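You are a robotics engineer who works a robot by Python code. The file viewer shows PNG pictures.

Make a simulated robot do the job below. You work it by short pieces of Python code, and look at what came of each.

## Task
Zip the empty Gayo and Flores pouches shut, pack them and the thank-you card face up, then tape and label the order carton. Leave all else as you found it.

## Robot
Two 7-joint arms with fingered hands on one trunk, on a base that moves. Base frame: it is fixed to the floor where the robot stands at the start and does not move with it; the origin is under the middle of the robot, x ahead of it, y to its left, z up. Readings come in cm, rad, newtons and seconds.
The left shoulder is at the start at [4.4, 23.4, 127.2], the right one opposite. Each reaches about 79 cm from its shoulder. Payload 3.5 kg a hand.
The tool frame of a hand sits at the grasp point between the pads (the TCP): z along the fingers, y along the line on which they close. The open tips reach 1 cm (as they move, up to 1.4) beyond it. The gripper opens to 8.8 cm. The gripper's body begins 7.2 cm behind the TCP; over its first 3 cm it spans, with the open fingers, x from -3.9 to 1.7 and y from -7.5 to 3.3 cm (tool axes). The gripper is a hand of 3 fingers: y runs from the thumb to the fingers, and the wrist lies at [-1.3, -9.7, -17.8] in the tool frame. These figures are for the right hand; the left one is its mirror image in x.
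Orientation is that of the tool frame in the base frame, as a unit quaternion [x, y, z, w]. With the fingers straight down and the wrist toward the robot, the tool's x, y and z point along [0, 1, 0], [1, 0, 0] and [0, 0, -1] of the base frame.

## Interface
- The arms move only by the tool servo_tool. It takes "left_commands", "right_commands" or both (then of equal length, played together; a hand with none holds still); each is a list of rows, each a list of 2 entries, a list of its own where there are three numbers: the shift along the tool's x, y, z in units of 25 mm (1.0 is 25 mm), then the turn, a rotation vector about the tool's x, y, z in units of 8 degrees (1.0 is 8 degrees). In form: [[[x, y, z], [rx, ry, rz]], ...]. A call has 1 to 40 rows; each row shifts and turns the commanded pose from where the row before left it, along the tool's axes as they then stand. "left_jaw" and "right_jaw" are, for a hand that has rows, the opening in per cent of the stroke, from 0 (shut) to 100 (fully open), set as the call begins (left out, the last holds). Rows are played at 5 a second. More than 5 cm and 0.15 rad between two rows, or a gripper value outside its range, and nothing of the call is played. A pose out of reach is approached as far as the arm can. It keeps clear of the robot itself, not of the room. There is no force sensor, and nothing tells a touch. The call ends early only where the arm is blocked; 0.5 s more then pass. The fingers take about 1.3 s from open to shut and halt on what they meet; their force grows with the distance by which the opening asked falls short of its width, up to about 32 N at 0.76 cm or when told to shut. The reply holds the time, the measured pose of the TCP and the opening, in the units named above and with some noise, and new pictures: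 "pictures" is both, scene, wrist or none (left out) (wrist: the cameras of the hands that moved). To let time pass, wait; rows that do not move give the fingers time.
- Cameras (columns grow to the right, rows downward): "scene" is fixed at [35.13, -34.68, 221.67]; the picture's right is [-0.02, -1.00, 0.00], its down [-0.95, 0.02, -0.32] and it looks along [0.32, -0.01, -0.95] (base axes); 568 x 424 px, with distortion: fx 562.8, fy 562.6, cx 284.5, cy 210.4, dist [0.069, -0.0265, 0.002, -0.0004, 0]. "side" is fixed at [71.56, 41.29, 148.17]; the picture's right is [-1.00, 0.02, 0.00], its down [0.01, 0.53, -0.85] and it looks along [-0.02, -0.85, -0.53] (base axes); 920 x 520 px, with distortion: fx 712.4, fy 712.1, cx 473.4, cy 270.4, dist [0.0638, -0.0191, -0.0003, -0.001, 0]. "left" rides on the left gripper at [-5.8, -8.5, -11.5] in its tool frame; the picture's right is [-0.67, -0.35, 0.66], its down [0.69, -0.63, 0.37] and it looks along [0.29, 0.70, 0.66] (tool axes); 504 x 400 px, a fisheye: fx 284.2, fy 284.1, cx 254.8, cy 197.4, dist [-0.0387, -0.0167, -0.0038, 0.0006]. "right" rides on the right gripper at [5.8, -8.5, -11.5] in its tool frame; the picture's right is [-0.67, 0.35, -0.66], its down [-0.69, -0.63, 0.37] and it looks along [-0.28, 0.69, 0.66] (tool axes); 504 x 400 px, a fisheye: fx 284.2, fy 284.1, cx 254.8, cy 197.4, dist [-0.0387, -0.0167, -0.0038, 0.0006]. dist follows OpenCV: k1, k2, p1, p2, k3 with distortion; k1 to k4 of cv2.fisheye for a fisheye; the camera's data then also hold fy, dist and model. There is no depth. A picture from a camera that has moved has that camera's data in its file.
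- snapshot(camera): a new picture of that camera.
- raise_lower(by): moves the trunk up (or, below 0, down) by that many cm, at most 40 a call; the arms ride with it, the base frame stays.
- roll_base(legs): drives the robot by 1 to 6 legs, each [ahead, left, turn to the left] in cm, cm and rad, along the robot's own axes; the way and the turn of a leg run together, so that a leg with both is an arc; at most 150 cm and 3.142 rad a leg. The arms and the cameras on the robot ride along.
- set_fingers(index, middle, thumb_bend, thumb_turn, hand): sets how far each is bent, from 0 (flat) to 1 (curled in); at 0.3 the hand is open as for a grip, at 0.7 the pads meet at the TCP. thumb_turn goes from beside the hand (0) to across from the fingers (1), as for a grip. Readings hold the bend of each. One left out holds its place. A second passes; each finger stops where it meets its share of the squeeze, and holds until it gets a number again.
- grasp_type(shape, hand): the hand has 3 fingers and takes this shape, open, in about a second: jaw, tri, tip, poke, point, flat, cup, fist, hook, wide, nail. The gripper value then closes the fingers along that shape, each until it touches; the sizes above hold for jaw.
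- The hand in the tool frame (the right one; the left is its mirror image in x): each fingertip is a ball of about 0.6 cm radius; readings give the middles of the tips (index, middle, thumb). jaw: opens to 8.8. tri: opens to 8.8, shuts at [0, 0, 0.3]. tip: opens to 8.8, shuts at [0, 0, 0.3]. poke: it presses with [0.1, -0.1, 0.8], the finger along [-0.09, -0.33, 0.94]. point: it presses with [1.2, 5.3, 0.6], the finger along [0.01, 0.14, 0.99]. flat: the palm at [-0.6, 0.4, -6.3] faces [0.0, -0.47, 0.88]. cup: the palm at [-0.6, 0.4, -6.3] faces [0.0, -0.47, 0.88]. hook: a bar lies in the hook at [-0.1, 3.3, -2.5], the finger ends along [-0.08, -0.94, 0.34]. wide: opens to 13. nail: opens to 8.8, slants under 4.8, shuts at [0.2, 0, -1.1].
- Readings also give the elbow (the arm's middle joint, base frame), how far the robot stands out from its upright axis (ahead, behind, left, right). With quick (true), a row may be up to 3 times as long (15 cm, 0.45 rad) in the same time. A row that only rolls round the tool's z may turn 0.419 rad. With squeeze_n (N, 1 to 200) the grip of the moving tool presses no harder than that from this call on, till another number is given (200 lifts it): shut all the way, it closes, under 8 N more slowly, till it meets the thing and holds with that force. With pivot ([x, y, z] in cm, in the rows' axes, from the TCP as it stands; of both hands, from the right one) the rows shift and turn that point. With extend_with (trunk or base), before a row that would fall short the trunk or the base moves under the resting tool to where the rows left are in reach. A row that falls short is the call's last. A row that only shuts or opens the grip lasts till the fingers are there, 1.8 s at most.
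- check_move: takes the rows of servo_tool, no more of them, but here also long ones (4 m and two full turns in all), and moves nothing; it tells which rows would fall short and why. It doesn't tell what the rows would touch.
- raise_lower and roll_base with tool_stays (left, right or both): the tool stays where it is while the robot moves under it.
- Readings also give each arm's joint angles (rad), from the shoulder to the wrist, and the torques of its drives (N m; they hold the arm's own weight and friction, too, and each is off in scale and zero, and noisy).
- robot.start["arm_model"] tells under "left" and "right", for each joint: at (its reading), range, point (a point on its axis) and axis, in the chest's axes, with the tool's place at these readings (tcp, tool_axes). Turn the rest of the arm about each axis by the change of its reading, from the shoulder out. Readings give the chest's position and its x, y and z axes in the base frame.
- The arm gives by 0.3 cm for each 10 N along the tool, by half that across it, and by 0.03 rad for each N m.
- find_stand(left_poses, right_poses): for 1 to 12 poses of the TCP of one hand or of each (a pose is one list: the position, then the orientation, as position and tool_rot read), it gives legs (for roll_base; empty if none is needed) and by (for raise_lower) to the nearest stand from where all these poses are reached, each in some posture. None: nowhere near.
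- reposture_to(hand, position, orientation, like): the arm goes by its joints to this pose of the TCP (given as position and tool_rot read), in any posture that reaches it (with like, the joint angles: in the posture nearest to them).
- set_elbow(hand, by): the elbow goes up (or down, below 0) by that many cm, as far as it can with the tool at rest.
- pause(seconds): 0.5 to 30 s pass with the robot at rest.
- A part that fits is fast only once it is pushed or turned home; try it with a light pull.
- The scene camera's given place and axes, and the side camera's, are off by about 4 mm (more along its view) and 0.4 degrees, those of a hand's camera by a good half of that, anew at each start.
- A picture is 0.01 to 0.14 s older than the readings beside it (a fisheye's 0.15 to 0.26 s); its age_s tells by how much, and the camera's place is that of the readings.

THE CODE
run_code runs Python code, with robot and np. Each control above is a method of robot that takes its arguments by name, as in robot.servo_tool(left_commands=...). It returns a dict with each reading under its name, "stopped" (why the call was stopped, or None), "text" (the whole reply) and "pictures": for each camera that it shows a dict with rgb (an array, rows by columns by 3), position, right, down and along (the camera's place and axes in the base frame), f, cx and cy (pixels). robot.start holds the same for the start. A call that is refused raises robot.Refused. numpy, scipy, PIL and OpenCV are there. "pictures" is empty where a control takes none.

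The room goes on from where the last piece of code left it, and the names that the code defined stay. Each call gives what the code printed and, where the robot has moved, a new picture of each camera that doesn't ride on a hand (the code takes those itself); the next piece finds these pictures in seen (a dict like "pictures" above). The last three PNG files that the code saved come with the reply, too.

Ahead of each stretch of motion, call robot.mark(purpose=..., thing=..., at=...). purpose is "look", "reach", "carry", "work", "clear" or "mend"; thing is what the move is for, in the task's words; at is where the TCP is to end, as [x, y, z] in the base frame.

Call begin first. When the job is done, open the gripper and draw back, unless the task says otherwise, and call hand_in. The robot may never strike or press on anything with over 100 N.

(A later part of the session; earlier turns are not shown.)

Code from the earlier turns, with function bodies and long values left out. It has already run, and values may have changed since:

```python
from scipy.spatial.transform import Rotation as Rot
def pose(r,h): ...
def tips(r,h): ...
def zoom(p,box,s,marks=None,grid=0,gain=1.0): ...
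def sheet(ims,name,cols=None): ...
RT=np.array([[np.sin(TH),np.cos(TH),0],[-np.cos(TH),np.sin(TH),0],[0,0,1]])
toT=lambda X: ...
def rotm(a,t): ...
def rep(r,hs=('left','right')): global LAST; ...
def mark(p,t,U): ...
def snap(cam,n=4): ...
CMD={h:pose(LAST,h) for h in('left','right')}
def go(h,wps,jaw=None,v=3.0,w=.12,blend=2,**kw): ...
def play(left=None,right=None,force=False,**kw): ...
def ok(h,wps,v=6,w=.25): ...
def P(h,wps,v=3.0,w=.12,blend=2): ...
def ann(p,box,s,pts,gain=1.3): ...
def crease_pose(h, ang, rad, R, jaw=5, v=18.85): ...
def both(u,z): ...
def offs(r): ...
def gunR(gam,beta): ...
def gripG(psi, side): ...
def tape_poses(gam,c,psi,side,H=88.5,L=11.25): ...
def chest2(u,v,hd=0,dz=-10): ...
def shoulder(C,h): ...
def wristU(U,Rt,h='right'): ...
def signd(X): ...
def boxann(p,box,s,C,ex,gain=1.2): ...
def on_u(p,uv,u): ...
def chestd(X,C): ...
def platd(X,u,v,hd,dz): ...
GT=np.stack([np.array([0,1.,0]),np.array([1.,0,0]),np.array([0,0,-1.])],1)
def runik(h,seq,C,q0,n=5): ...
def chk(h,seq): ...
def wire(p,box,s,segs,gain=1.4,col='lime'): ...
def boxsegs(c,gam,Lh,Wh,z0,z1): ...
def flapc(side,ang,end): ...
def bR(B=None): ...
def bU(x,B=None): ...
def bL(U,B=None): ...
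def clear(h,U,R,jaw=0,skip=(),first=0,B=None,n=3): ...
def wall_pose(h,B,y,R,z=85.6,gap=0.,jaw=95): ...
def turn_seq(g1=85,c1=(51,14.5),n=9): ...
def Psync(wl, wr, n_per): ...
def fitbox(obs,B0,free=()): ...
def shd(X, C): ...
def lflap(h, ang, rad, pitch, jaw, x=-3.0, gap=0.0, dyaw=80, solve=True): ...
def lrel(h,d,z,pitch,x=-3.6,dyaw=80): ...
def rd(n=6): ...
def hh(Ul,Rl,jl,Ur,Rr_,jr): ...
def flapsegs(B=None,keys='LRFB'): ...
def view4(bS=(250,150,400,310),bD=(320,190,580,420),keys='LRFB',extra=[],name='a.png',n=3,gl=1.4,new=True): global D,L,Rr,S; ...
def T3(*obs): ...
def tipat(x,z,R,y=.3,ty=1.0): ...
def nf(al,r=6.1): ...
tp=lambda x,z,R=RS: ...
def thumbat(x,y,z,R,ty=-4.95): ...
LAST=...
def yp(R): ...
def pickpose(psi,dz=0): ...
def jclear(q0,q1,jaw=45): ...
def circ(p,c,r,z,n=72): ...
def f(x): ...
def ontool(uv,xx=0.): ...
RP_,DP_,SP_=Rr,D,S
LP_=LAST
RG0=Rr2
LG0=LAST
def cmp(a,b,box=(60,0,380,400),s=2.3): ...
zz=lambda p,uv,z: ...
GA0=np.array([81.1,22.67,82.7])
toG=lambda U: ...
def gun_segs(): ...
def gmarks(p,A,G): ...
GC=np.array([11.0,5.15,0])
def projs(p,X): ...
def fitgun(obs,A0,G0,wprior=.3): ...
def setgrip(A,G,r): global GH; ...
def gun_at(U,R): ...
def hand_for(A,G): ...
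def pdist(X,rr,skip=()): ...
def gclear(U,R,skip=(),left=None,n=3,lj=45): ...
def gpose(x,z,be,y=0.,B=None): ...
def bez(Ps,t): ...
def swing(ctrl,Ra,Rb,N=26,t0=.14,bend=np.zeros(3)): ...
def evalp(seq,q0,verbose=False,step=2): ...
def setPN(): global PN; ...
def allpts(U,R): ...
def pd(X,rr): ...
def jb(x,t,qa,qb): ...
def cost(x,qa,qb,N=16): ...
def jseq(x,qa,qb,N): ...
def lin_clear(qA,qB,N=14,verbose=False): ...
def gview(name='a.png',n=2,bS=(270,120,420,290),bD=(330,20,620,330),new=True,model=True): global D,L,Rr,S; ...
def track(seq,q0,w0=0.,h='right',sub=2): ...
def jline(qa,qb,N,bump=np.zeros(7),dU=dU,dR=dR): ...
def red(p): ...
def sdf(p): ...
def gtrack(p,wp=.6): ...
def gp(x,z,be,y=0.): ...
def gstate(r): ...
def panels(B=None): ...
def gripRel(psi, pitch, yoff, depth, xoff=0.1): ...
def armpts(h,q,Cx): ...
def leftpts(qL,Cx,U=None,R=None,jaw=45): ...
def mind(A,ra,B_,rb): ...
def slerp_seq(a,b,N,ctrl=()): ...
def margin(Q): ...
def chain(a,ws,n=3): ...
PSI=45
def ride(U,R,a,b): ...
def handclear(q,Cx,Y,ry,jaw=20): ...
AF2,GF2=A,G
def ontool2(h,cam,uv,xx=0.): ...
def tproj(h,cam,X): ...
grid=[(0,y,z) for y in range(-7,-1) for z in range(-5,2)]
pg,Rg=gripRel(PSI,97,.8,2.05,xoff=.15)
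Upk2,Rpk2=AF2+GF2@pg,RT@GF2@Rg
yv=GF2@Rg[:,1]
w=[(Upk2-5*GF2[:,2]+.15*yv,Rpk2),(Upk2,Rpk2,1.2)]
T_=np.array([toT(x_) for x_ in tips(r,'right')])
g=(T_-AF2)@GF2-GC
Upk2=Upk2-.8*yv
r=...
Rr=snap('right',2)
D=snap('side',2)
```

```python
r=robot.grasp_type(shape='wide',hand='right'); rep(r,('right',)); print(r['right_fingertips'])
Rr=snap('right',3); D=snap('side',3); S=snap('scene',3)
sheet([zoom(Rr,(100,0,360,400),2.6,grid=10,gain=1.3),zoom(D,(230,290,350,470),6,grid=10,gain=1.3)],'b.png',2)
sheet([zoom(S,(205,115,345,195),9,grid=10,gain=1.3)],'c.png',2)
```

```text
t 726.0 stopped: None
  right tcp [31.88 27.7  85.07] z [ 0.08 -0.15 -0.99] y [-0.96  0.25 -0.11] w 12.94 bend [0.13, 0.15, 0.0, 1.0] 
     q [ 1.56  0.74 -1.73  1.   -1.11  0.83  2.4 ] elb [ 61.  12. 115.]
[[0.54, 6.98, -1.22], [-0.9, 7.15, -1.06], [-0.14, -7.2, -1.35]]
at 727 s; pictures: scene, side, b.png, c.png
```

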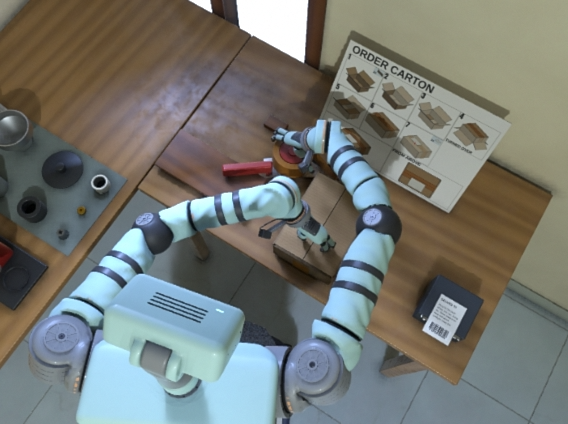

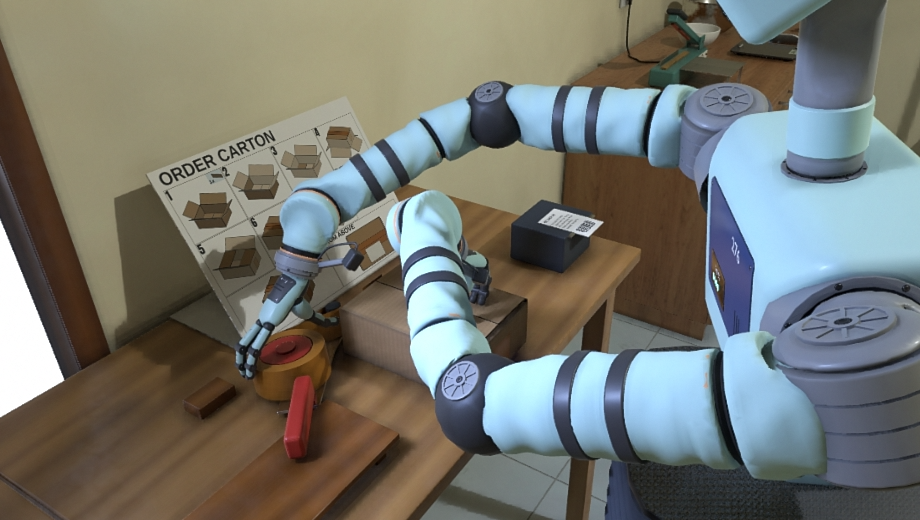

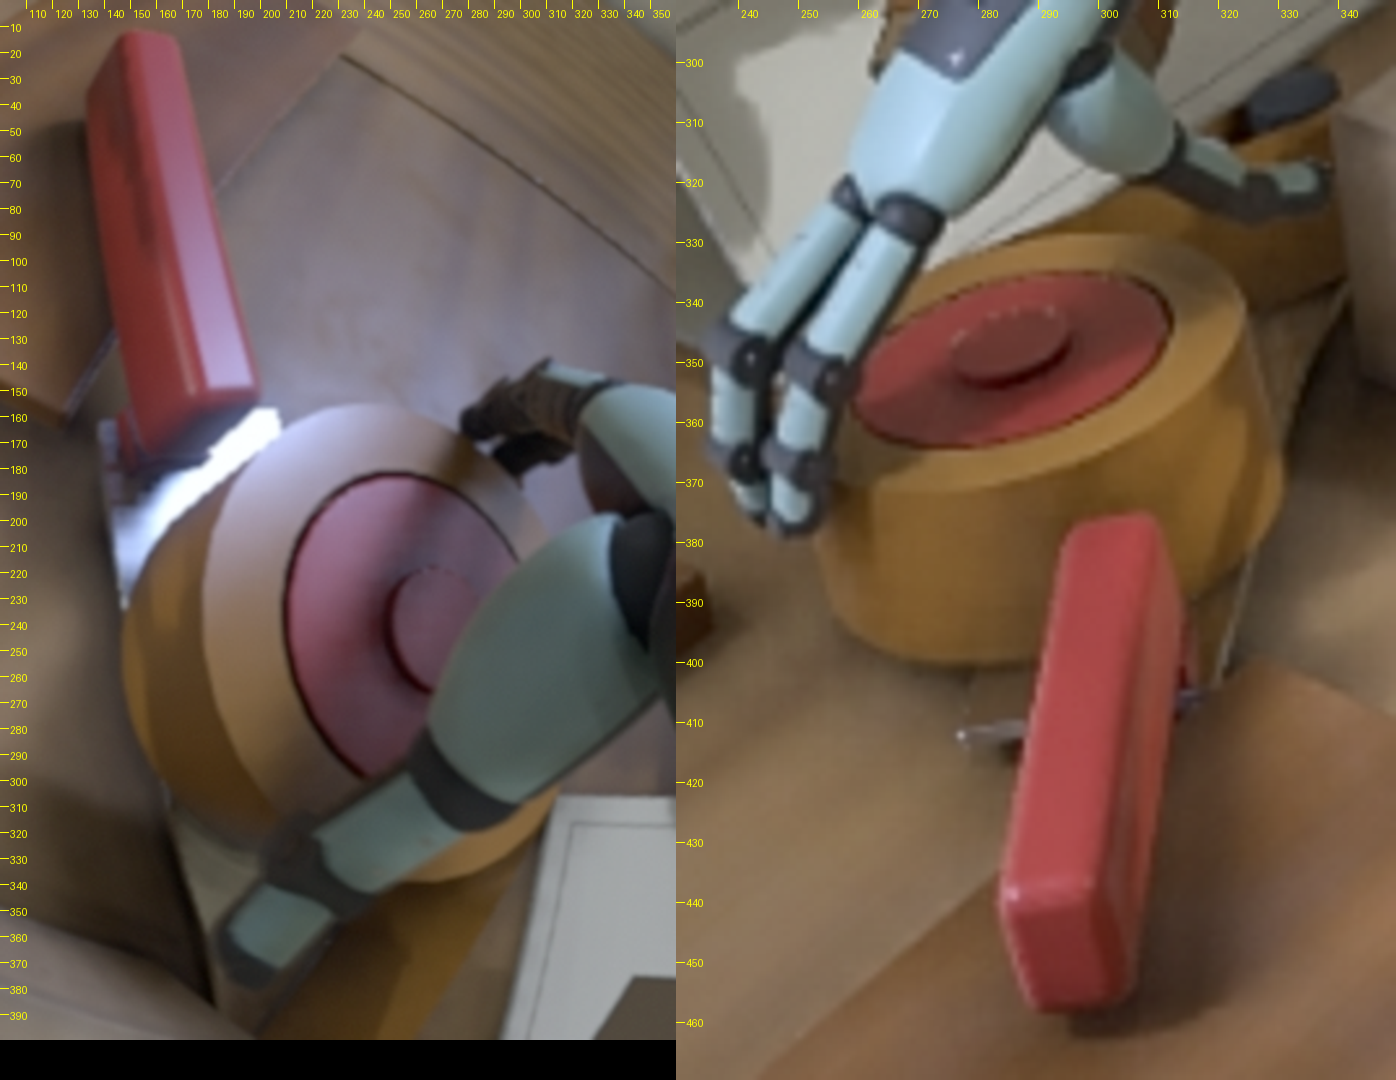

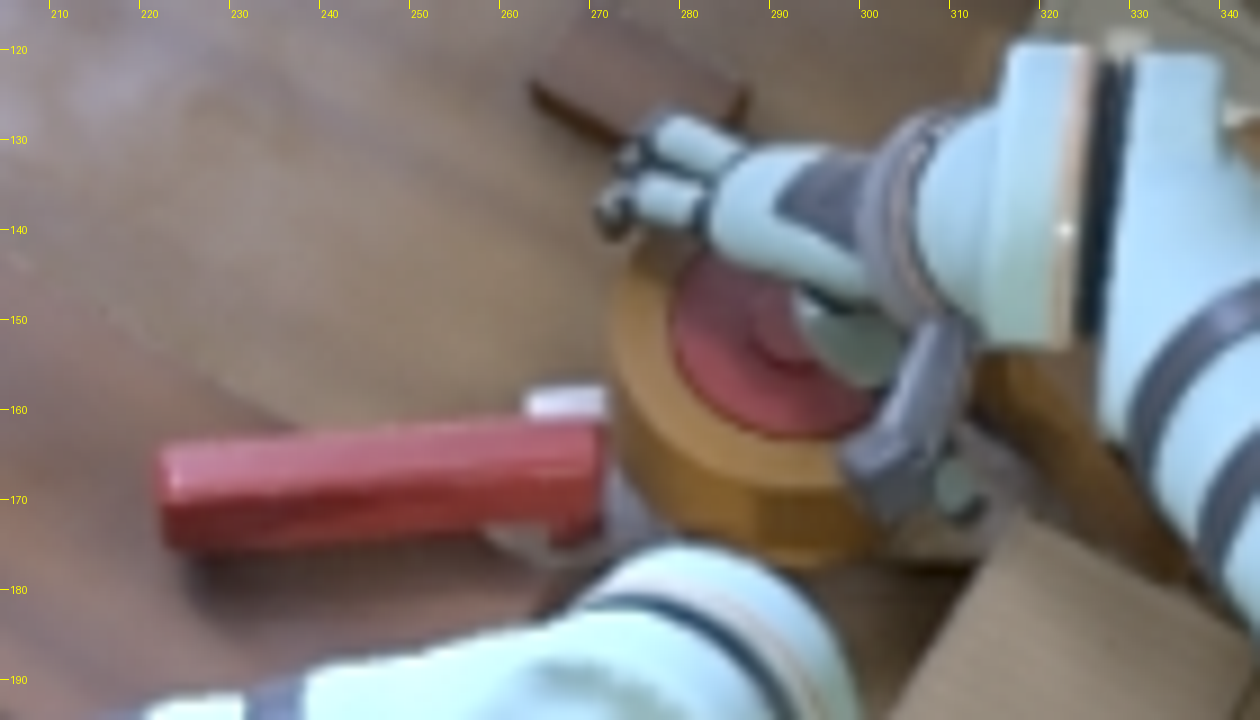

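```python
oR=[(Rr,u,'hub',1.) for u in((208.5,235),(252,181),(240,299),(219,196),(285,196),(217,272))]+[(Rr,u,'rim',1.) for u in((177.5,232),(241,154.5),(201,313),(193,179),(264,338.5),(290,178))]+[(Rr,(137.5,162),'pc1',.7),(Rr,(207.5,157),'pc2',.7),(Rr,(133,37),'h3',.5)]
oD=[(D,u,'hub',1.2) for u in((258.7,355),(312.3,343.5),(296,334.6),(277,364.3))]+[(D,u,'rim',1.2) for u in((324.7,343),(303,328.5),(272,371.7))]+[(D,(276.5,412.5),'pc2'),(D,(317,405.5),'pc1'),(D,(332,306),'rt'),(D,(292,438),'hend',.5)]
oS=[(S,(279,150.5),'hub',1.5),(S,(293,163.2),'hub',1.5),(S,(272.3,151),'rim',1.5),(S,(292,168.7),'rim',1.5),(S,(263,158),'pc2',1.5),(S,(222,167),'hend',.7)]
for ob in (oR,oD+oS,oR+oD+oS):
    A,G,res,x=fitgun(ob,AF2,GF2,.05); print(res,'centre',(A+G@GC).round(2),'face',(A+G@(GC+[0,0,-2.35])).round(2),G[:,2].round(3),G[:,0].round(3))
AF3,GF3=A,G
T_=np.array([toT(x_) for x_ in tips(r,'right')]); g=(T_-A)@G-GC; print('tips radius',np.linalg.norm(g[:,:2],axis=1).round(2),'depth',(g[:,2]+2.35).round(2))
pg,Rg=gripRel(42,100,1.05,1.85,xoff=.15); Upk3,Rpk3=A+G@pg,RT@G@Rg; print(Upk3.round(2),yp(Rpk3),'move',(Upk3-toT(CMD['right'][0])).round(2),np.degrees(Rot.from_matrix(Rpk3@CMD['right'][1].T).as_rotvec()@RT).round(1))
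print([(round(float(np.linalg.norm((pg+Rg@t_-GC)[:2])),2),round(float((pg+Rg@t_)[2]+2.35),2)) for t_ in np.array([[.5,7.05,-1.15],[-.95,7.05,-1.15],[0,7.4,-2.5],[0,-7.1,-1.3],[0,-5.5,-1.9],[0,-4.95,-1.63],[0,-5.2,.05]])])
print(ok('right',[(Upk3,Rpk3)]))
```

```text
[ 1.3  0.4  1.9 -0.5  0.5  1.3  1.  -0.7 -4.3 -0.6  0.9  0.9  0.1 -0.3 -1.3  0.4  0.6 -0.2] centre [31.38 28.54 83.28] face [31.38 28.81 85.62] [ 0.   -0.12 -0.99] [-0.83 -0.55  0.06]
[ 0.2 -0.2 -0.   0.7 -1.4 -0.3  0.3 -0.4 -0.8  0.2  0.7  1.6 -0.9  0.8 -1.6  1.2  0.4  0.2  0.3  0.4 -0.4  2.   0.6] centre [31.   28.55 83.37] face [31.02 28.8  85.71] [-0.01 -0.11 -0.99] [-0.83 -0.55  0.06]
[ 1.3  0.4  1.1 -0.6  0.7  1.1  0.7 -1.  -5.2 -1.  -0.8  1.2  1.4 -0.3 -0.3  0.3  1.4  0.2 -1.4  1.1 -0.4  0.8 -0.1 -0.6  0.3  1.  -0.9  1.4  0.6  2.4 -0.4  1.7 -1.9 -0.4  1.3 -1.3  1.1  1.7  0.6
  2.7  1.1] centre [31.25 28.61 83.14] face [31.28 28.86 85.47] [-0.01 -0.11 -0.99] [-0.83 -0.55  0.07]
tips radius [6.35 6.33 7.96] depth [-0.05  0.16 -1.5 ]
[32.24 28.26 83.67] (np.float64(75.6), np.float64(101.0)) move [ 0.4   0.52 -1.33] [-0.2 -4.6  1.5]
[(6.13, 1.94), (6.14, 1.94), (6.67, 0.67), (7.82, -0.66), (6.14, -0.98), (5.64, -0.61), (6.18, 1.0)]
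(True, [1], 'every row is in reach')
at 727 s; pictures: scene, side
```

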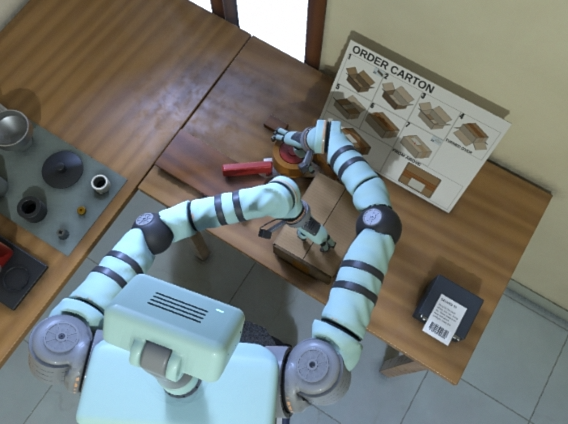

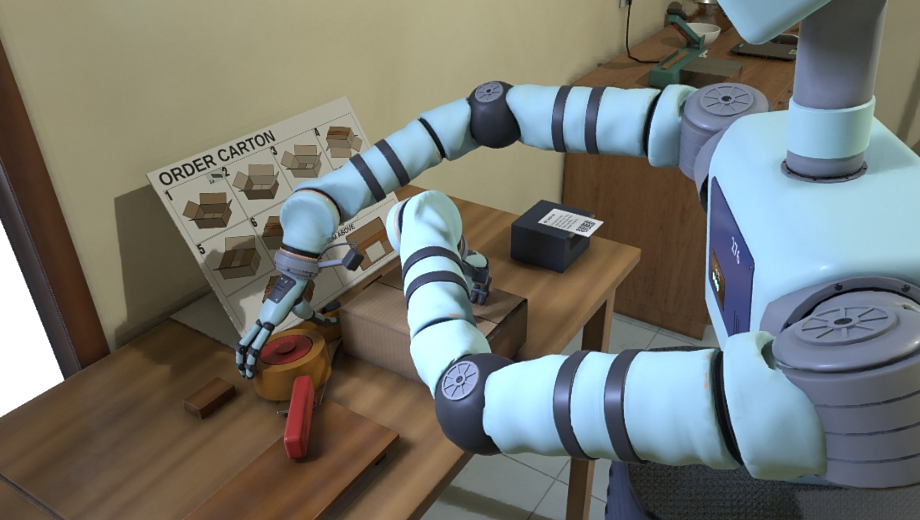

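```python
pg,Rg=gripRel(42,100,1.2,1.75,xoff=.15); Upk3,Rpk3=AF3+GF3@pg,RT@GF3@Rg; yv=GF3@Rg[:,1]; yv=yv-GF3[:,2]*(yv@GF3[:,2])
o_=toT(pose(LAST,'right')[0])-toT(CMD['right'][0])
mark('mend','tape gun',Upk3)
r=go('right',[(Upk3-o_+.3*yv-.3*GF3[:,2],Rpk3),(Upk3-o_,Rpk3,.25)],v=.5,w=.04,blend=1); print(r['right_fingertips'],r['right_joint torques'])
r=robot.servo_tool(right_commands=[[[0,0,0],[0,0,0]]],right_jaw=0,squeeze_n=200); rep(r,('right',)); print(r['right_fingertips'])
r=robot.pause(seconds=1.5); rep(r,('right',)); print(r['right_fingertips'],r['right_joint torques'],toT(CMD['right'][0]))
Rr=snap('right',2); D=snap('side',2)
sheet([zoom(Rr,(60,0,400,400),2.3,grid=20,gain=1.3),zoom(D,(220,270,380,420),6,grid=10,gain=1.3)],'a.png',2)
```

```text
t 728.2 stopped: None
  right tcp [32.18 28.19 83.88] z [ 0.15 -0.15 -0.98] y [-0.96  0.23 -0.18] w 12.94 bend [0.12, 0.15, 0.0, 1.0] 
     q [ 1.56  0.67 -1.76  0.88 -1.13  0.92  2.33] elb [ 59.  11. 114.]
   off right [-0.16 -0.08  0.19] [-0.06  0.34 -0.19]
[[0.52, 7.23, -1.32], [-0.9, 7.15, -1.06], [-0.04, -7.08, -1.33]] [14.37, 5.76, 3.2, -1.5, -0.04, -0.02, 0.01]
t 730.2 stopped: None
  right tcp [32.18 28.22 83.87] z [ 0.15 -0.15 -0.98] y [-0.96  0.23 -0.19] w 12.38 bend [0.15, 0.2, 0.0, 1.0] 
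     q [ 1.56  0.67 -1.76  0.88 -1.13  0.92  2.33] elb [ 59.  11. 114.]
[[0.5, 6.79, -1.12], [-0.92, 6.46, -0.72], [-0.02, -6.15, -0.66]]
t 731.8 stopped: None
  right tcp [32.19 28.22 83.87] z [ 0.15 -0.15 -0.98] y [-0.95  0.23 -0.19] w 12.38 bend [0.15, 0.2, 0.0, 1.0] 
     q [ 1.56  0.67 -1.76  0.88 -1.13  0.92  2.33] elb [ 59.  11. 114.]
[[0.5, 6.79, -1.12], [-0.92, 6.46, -0.72], [-0.02, -6.15, -0.66]] [14.68, 5.55, 3.22, -1.31, 0.02, 0.15, 0.0] [32.34 28.28 83.69]
at 732 s; pictures: scene, side, a.png
```

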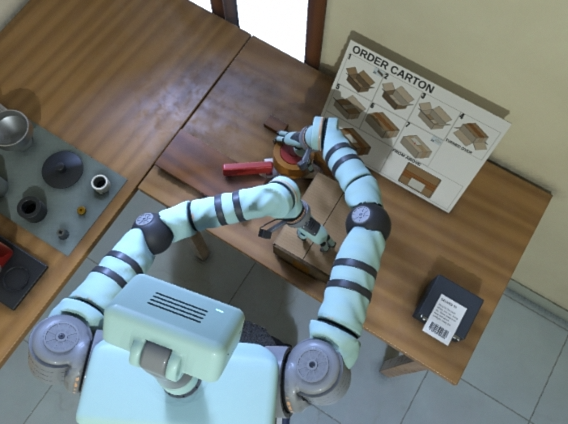

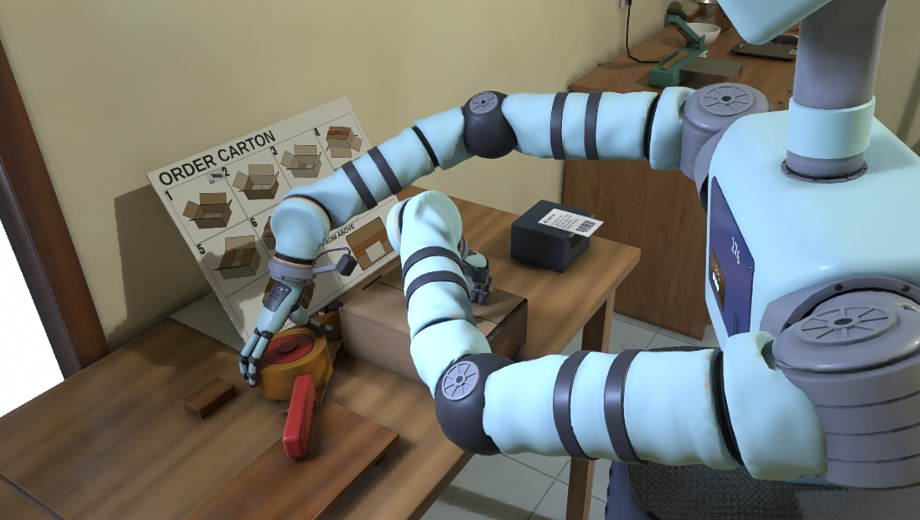

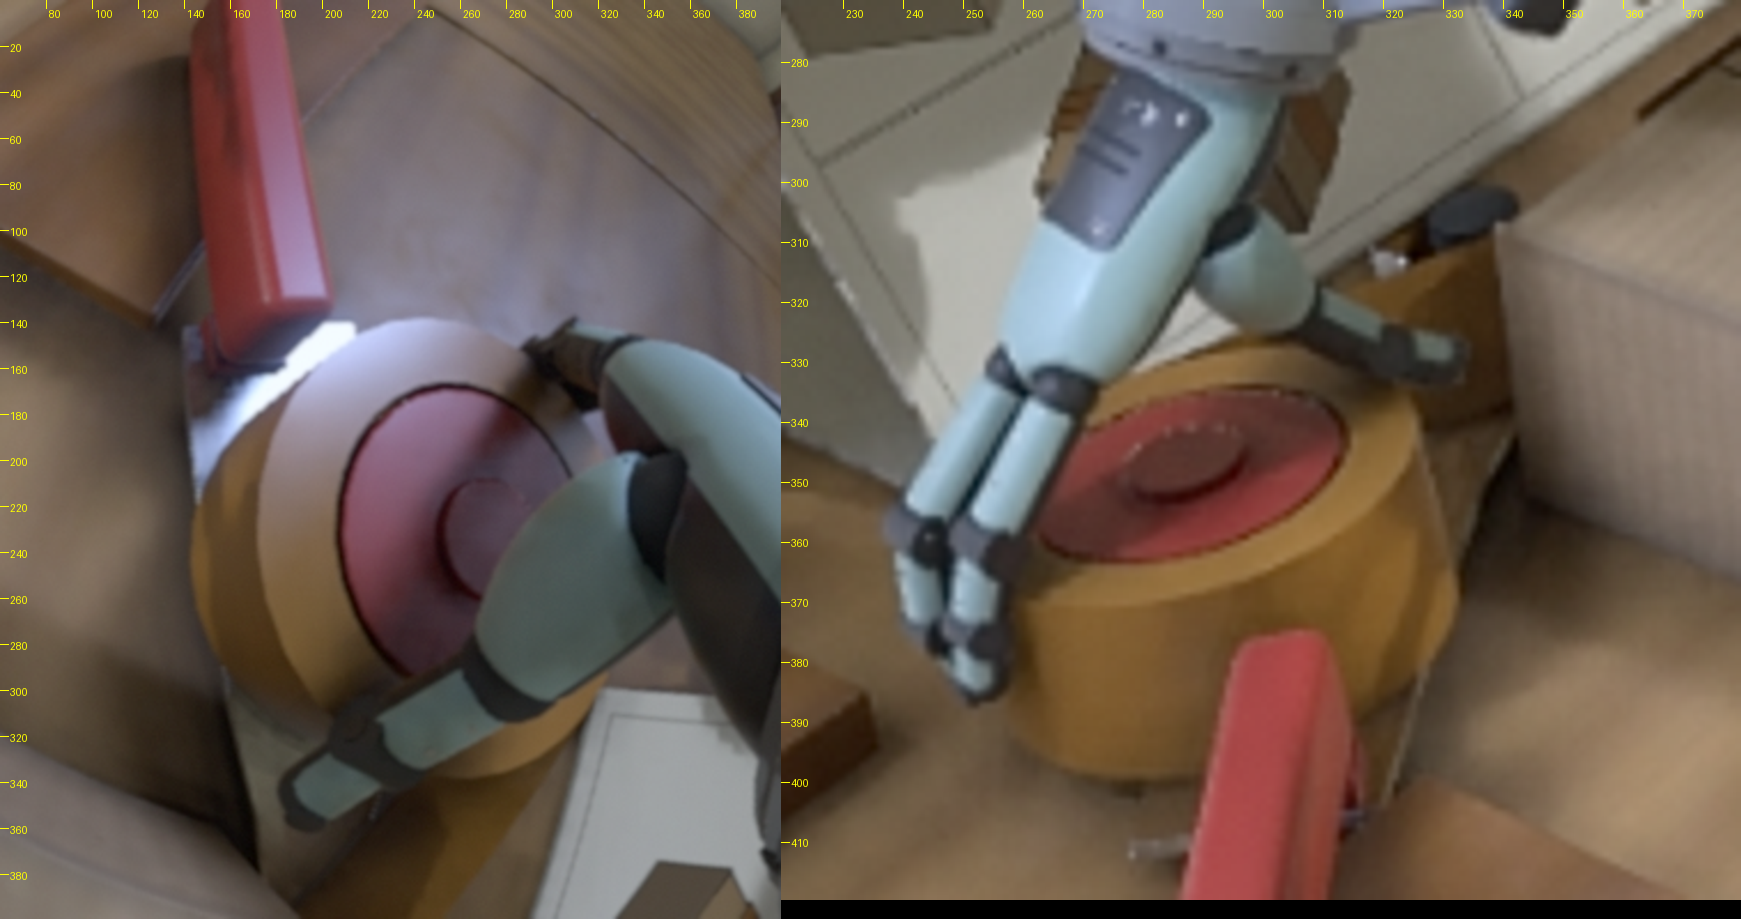

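```python
r=robot.pause(seconds=1.0); rep(r,('right',)); print(r['right_fingertips'],r['right_joint torques']); print(r['text'][:1500])
Rr=snap('right',2); D=snap('side',2)
sheet([zoom(Rr,(160,250,320,390),6,marks=tproj('right',Rr,grid),grid=20,gain=1.5),zoom(D,(285,300,345,360),14,grid=10,gain=1.5)],'b.png',2)
```

```text
t 732.8 stopped: None
  right tcp [32.19 28.22 83.86] z [ 0.15 -0.15 -0.98] y [-0.95  0.23 -0.19] w 12.38 bend [0.15, 0.2, 0.0, 1.0] 
     q [ 1.56  0.67 -1.76  0.88 -1.13  0.92  2.33] elb [ 59.  11. 114.]
[[0.5, 6.79, -1.12], [-0.92, 6.46, -0.72], [-0.02, -6.15, -0.66]] [14.66, 5.27, 3.3, -1.56, -0.03, 0.14, -0.03]
time_s: 732.8
left_position: [70.4, -43.29, 89.66]
left_tool_rot: [0.971, -0.24, -0.001, 0.003]
left_width: 3.81
left_shape: jaw
left_bend: [0.52, 0.52, 0.55, 1.0]
left_fingertips: [[-0.53, 2.61, 0.26], [0.89, 2.65, 0.26], [0.04, -2.57, 0.32]]
left_joint angles: [1.337, -0.016, -0.974, 1.199, 1.805, -1.45, -0.244]
left_joint torques: [11.11, 0.51, 2.24, 0.89, -0.26, -0.31, 0.09]
left_elbow: [69.18, -7.35, 104.16]
right_position: [95.34, -39.61, 83.86]
right_tool_rot: [0.4, 0.91, -0.064, -0.088]
right_width: 12.38
right_shape: wide
right_bend: [0.15, 0.2, 0.0, 1.0]
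right_fingertips: [[0.5, 6.79, -1.12], [-0.92, 6.46, -0.72], [-0.02, -6.15, -0.66]]
right_joint angles: [1.56, 0.667, -1.758, 0.883, -1.127, 0.922, 2.33]
right_joint torques: [14.66, 5.27, 3.3, -1.56, -0.03, 0.14, -0.03]
right_elbow: [66.8, -52.63, 113.85]
trunk travel left (down, up): [-22.7, 22.7]
robot x, y, heading: [34.05, -17.03, -0.121]
stands out: [69.9, 26.4, 31.2, 39.1]
chest position: [35.99, -17.44, 115.09]
chest axes: [[0.9833, -0.1165, -0.1401], [0.1177, 0.993, 0.0005], [0.139, -0.017, 0.9901]]
at 733 s; pictures: scene, side, b.png
```

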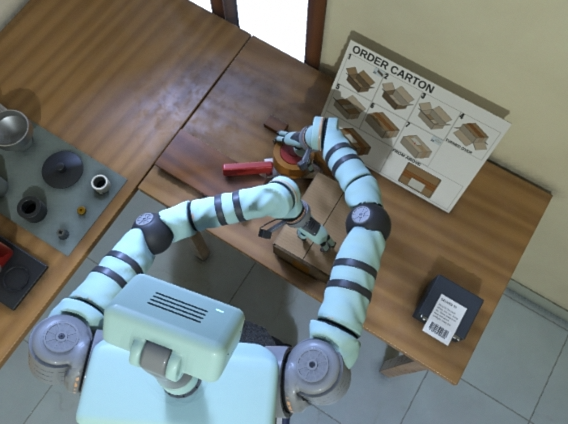

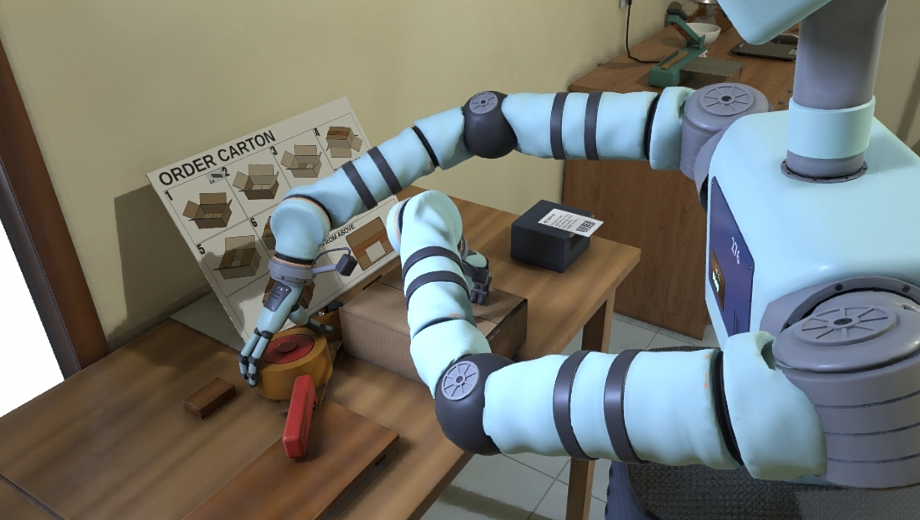

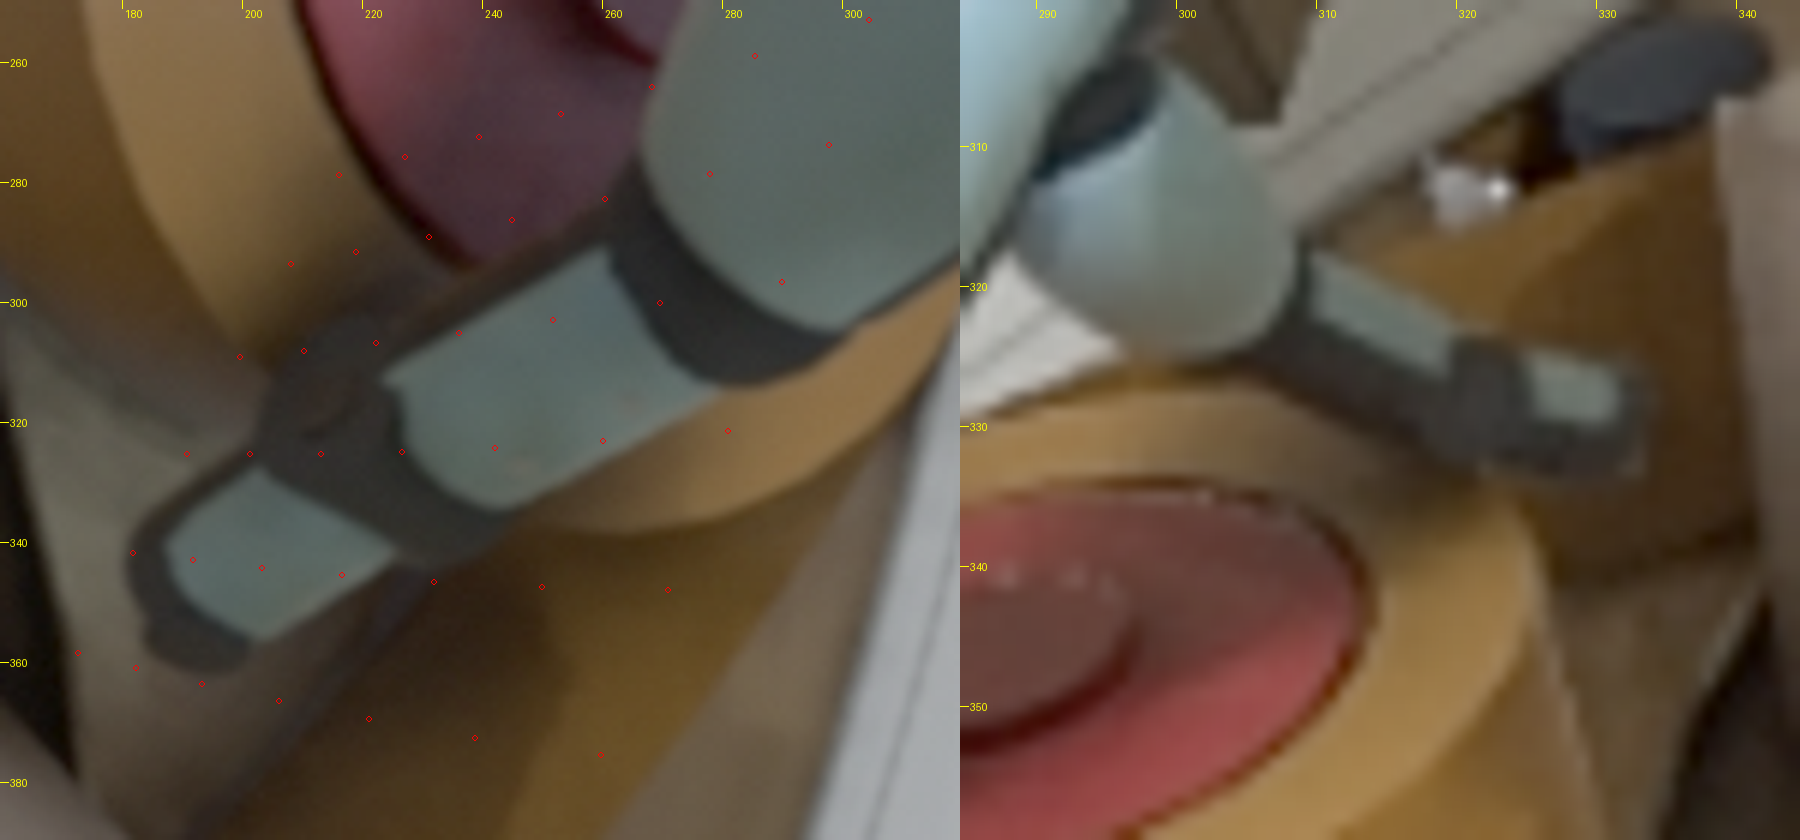

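```python
Uc=toT(CMD['right'][0]); Rc_=CMD['right'][1]; R2=Rc_@rotm([1,0,0],np.radians(-2)); print(yp(Rc_),yp(R2))
U2=Uc+.5*GF3[:,2]
ps=[CMD['right']]*2+P('right',[(U2,R2)],v=.3,w=.03,blend=1)
r=play(right=ps,rj=100); print(r['right_fingertips'],r['right_joint torques'])
r=robot.servo_tool(right_commands=[[[0,0,0],[0,0,0]]],right_jaw=0,squeeze_n=200); rep(r,('right',)); print(r['right_fingertips'])
r=robot.pause(seconds=2.0); rep(r,('right',)); print(r['right_fingertips'],r['right_joint torques'],toT(CMD['right'][0]))
Rr=snap('right',2); D=snap('side',2)
sheet([zoom(Rr,(60,0,400,400),2.3,grid=20,gain=1.3),zoom(D,(220,270,380,420),6,grid=10,gain=1.3)],'a.png',2)
```

```text
(np.float64(75.6), np.float64(101.0)) (np.float64(75.6), np.float64(99.0))
t 737.5 stopped: None
  right tcp [32.1  28.25 83.47] z [ 0.13 -0.14 -0.98] y [-0.96  0.23 -0.16] w 12.66 bend [0.16, 0.18, 0.0, 1.0] 
     q [ 1.55  0.68 -1.74  0.91 -1.12  0.89  2.33] elb [ 59.  12. 114.]
   off right [-0.24  0.02  0.27] [-0.18 -0.36  0.  ]
[[0.5, 6.79, -1.12], [-0.96, 6.82, -0.9], [0.09, -6.59, -0.87]] [12.0, 5.08, 2.31, -0.47, -0.09, 0.15, -0.06]
t 738.2 stopped: None
  right tcp [32.29 28.28 83.32] z [ 0.13 -0.14 -0.98] y [-0.96  0.23 -0.16] w 12.46 bend [0.13, 0.2, 0.0, 1.0] 
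     q [ 1.54  0.68 -1.74  0.91 -1.12  0.88  2.33] elb [ 60.  12. 114.]
[[0.52, 7.09, -1.31], [-0.92, 6.53, -0.6], [0.04, -6.94, -0.95]]
t 740.2 stopped: None
  right tcp [32.29 28.26 83.36] z [ 0.13 -0.14 -0.98] y [-0.96  0.23 -0.16] w 12.26 bend [0.14, 0.2, 0.0, 1.0] 
     q [ 1.54  0.68 -1.74  0.91 -1.12  0.88  2.33] elb [ 60.  12. 114.]
[[0.55, 6.91, -1.27], [-0.95, 6.44, -0.61], [0.05, -6.6, -0.86]] [13.77, 5.55, 2.62, -1.47, -0.18, 0.08, -0.03] [32.34 28.22 83.2 ]
at 741 s; pictures: scene, side, a.png
```

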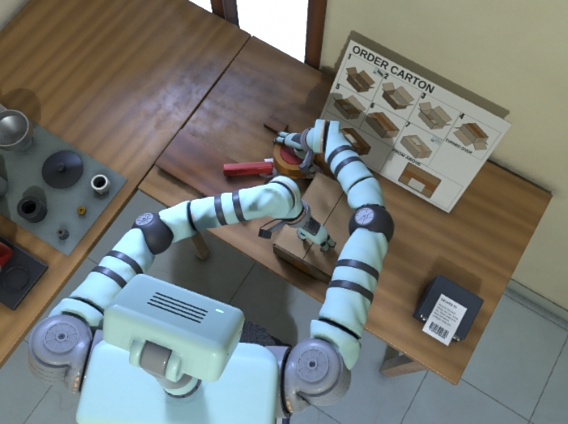

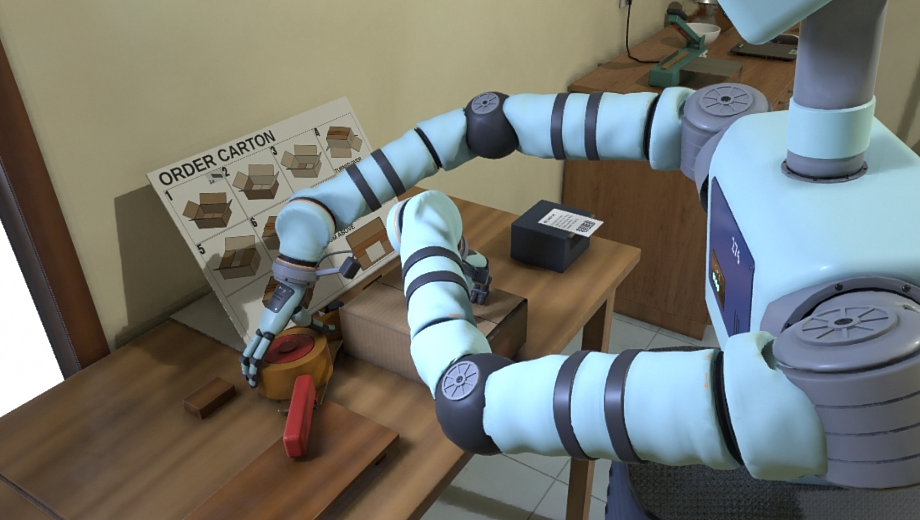

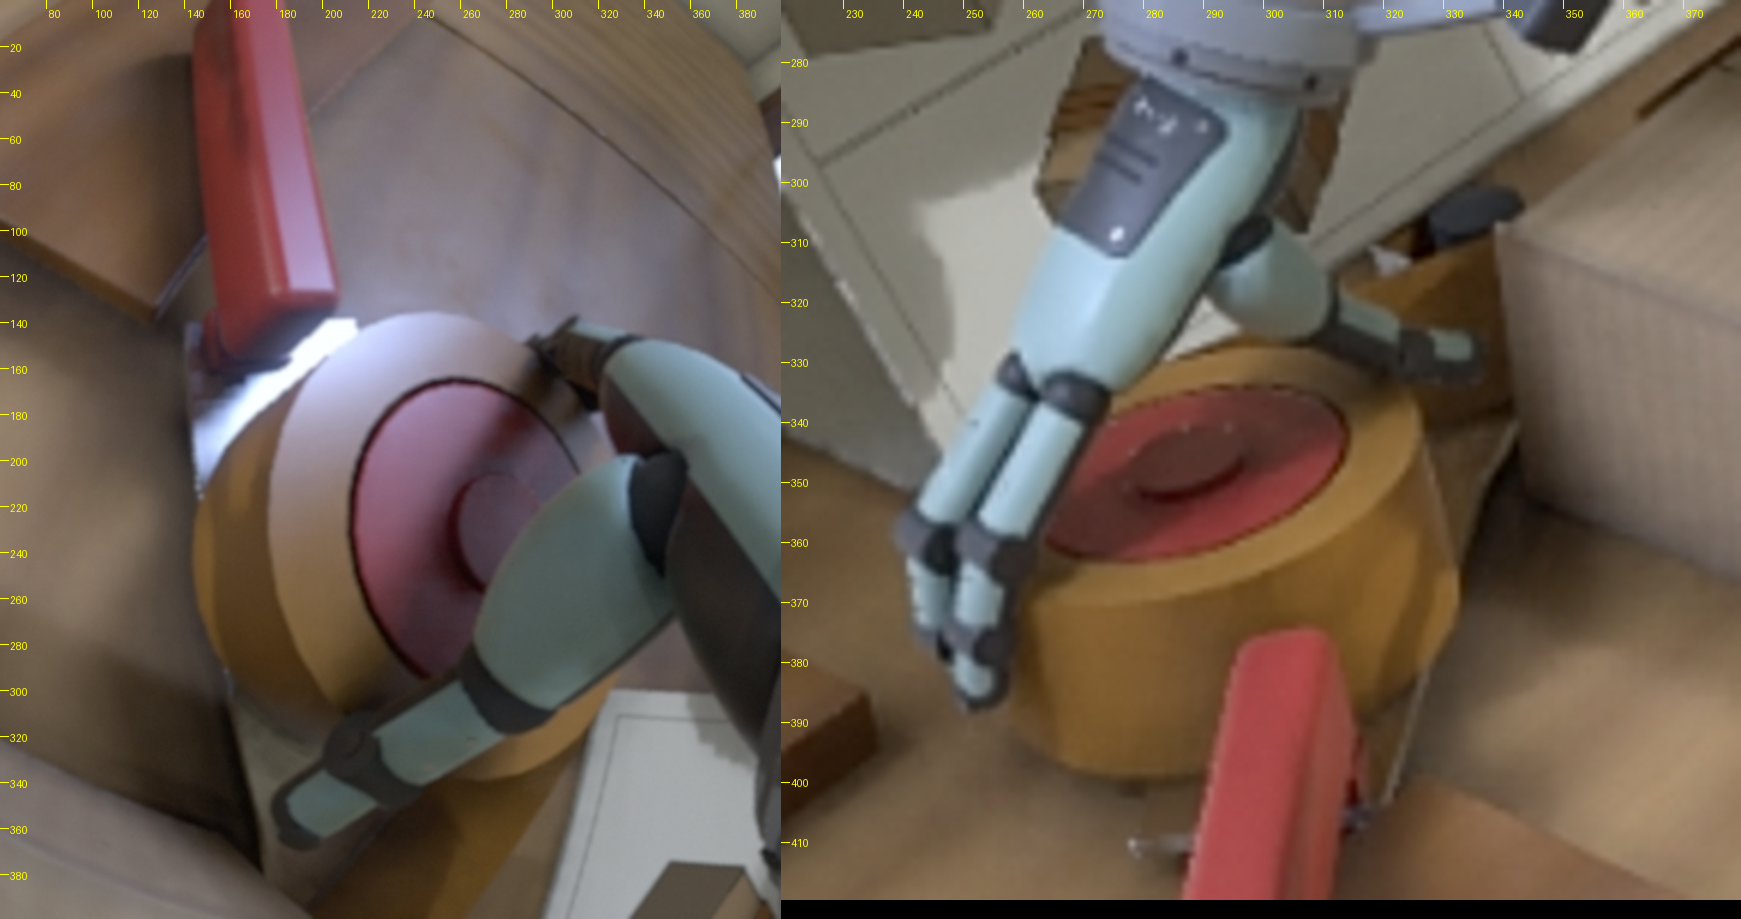

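```python
def fitroll(p,r_,hub,rim,Ag,Gg,extra=()):
    ob=[(p,u,'hub') for u in hub]+[(p,u,'rim') for u in rim]+list(extra)
    A,G,res,x=fitgun(ob,Ag,Gg,.15); pt,Rt=pose(r_,'right'); Rt=RT.T@Rt; fc=(A+G@(GC+[0,0,-2.35])-toT(pt))@Rt; c=G[:,2]@Rt
    e=np.array([0,1.,0]); e=e-c*(e@c); e/=np.linalg.norm(e)
    print('face centre',fc.round(2),'axis',c.round(3),'rim at thumb',(fc-5.3*e).round(2),'at fingers',(fc+5.3*e).round(2),'rms',np.sqrt((res**2).mean()).round(2)); return A,G
sheet([zoom(q_,(160,120,330,360),3.6,grid=10,gain=1.5) for q_ in(RP_,RG0,Rr)],'b.png',3)
```

```text
at 741 s; pictures: b.png
```

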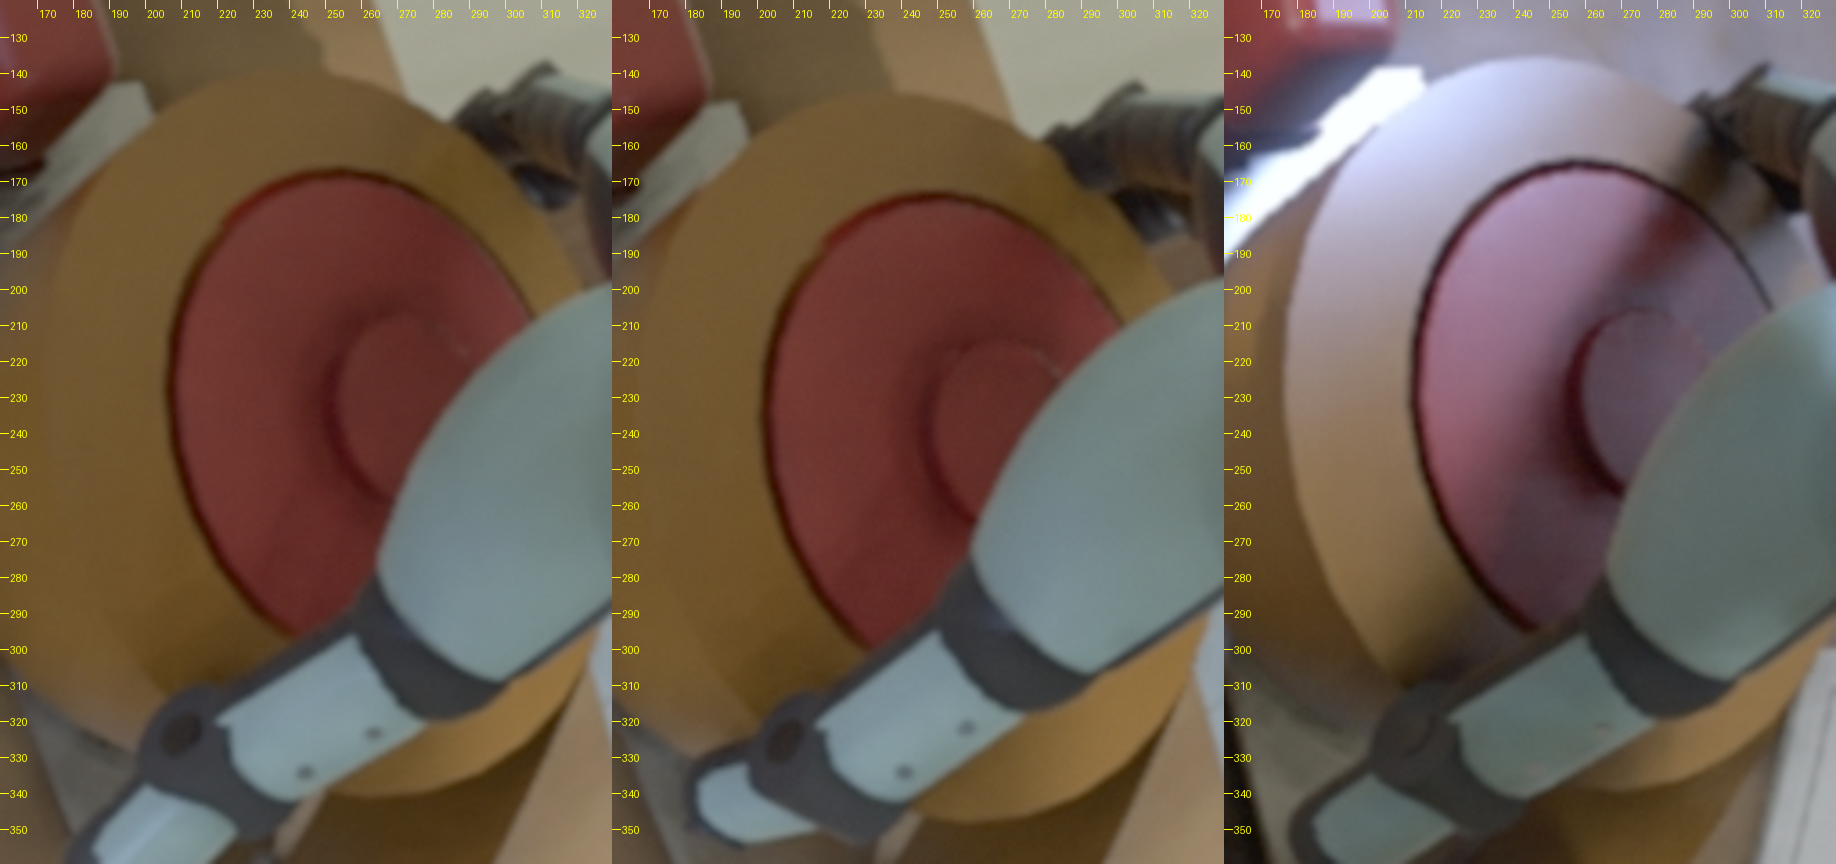

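```python
print('first, open');  fitroll(RP_,LP_,[(206.2,228),(254,166.4),(240,297.5),(218,184),(291,186),(306,206),(215,268)],[(172,232),(242,139.5),(263,341.3),(300,330),(190,163),(285,154),(207,309)],GA0,GT)
print('first, closed'); fitroll(RG0,LG0,[(201,235),(249,172.6),(231,301),(213,190),(286,192),(299,208),(210,274)],[(167,238),(237,145.7),(259,348),(296,337),(185,169),(278,159),(200,316)],GA0,GT)
print('now'); An,Gn=fitroll(Rr,LAST,[(212,228),(259,163.7),(243,294.5),(223,182),(294,181),(311,204),(220,266)],[(176.5,228),(246,135.3),(270,339),(305,327),(194,161),(289,149),(210,308)],AF3,GF3,[(D,(333.5,305.5),'rt',.5),(D,(278,410.7),'pc2',.5),(D,(317,405.5),'pc1',.5)])
```

```text
first, open
face centre [-0.04  0.25 -1.96] axis [0.   0.08 1.  ] rim at thumb [-0.04 -5.03 -1.54] at fingers [-0.04  5.53 -2.39] rms 1.02
first, closed
face centre [ 0.11 -0.14 -1.86] axis [0.01 0.05 1.  ] rim at thumb [ 0.11 -5.44 -1.6 ] at fingers [ 0.11  5.15 -2.12] rms 0.67
now
face centre [-0.04  0.46 -2.32] axis [0.01 0.12 0.99] rim at thumb [-0.03 -4.8  -1.7 ] at fingers [-0.05  5.72 -2.95] rms 0.99
at 741 s; pictures: none, as the robot has not moved
```

```python
Uc=toT(CMD['right'][0]); Rc_=CMD['right'][1]; Rt=RT.T@Rc_; rim=Uc+Rt@[0,-4.8,-1.7]
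R2=Rc_@rotm([1,0,0],np.radians(-2.3)); U2=rim-RT.T@R2@[0,-5.12,-1.42]; print((U2-Uc).round(2))
ps=[CMD['right']]*2+P('right',[(U2,R2)],v=.2,w=.03,blend=1); ps+=[ps[-1]]*3
r=play(right=ps,rj=100); print(r['right_fingertips'],r['right_joint torques'])
Rq=snap('right',1)
r=robot.servo_tool(right_commands=[[[0,0,0],[0,0,0]]],right_jaw=0,squeeze_n=200); rep(r,('right',)); print(r['right_fingertips'])
for k in range(2):
    r=robot.pause(seconds=1.5); print(r['time_s'],r['right_width'],r['right_fingertips'],r['right_joint torques'],(toT(pose(r,'right')[0])-U2).round(2)); LAST=r
Rr=snap('right',2); D=snap('side',2)
sheet([zoom(Rq,(160,120,330,380),3.3,grid=10,gain=1.3),zoom(Rr,(160,120,330,380),3.3,grid=10,gain=1.3),zoom(D,(230,290,350,420),6,grid=10,gain=1.3)],'a.png',3)
```

```text
[-0.42  0.15  0.42]
t 744.4 stopped: None
  right tcp [31.89 28.34 83.61] z [ 0.09 -0.13 -0.99] y [-0.96  0.24 -0.12] w 12.74 bend [0.15, 0.19, 0.0, 1.0] 
     q [ 1.53  0.7  -1.72  0.94 -1.11  0.84  2.34] elb [ 60.  12. 114.]
   off right [-0.02 -0.04 -0.01] [ 0.02 -0.14 -0.15]
[[0.55, 6.91, -1.27], [-0.88, 6.59, -0.8], [0.07, -7.0, -1.37]] [15.49, 4.5, 4.17, -1.3, 0.25, -0.31, 0.02]
t 745.5 stopped: None
  right tcp [31.76 28.42 83.58] z [ 0.09 -0.13 -0.99] y [-0.96  0.24 -0.12] w 12.24 bend [0.17, 0.22, 0.0, 1.0] 
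     q [ 1.53  0.7  -1.72  0.94 -1.11  0.83  2.34] elb [ 60.  12. 114.]
[[0.56, 6.64, -0.87], [-0.86, 6.12, -0.34], [0.04, -7.12, -1.33]]
747.1 11.98 [[0.44, 6.48, -0.71], [-0.88, 5.97, -0.32], [0.08, -6.8, -1.03]] [13.31, 4.68, 3.04, -1.24, -0.04, 0.21, -0.06] [-0.22  0.07  0.15]
748.6 11.98 [[0.44, 6.48, -0.71], [-0.88, 5.97, -0.32], [0.08, -6.8, -1.03]] [13.57, 4.87, 2.94, -1.06, -0.06, 0.13, -0.08] [-0.23  0.08  0.15]
at 749 s; pictures: scene, side, a.png
```

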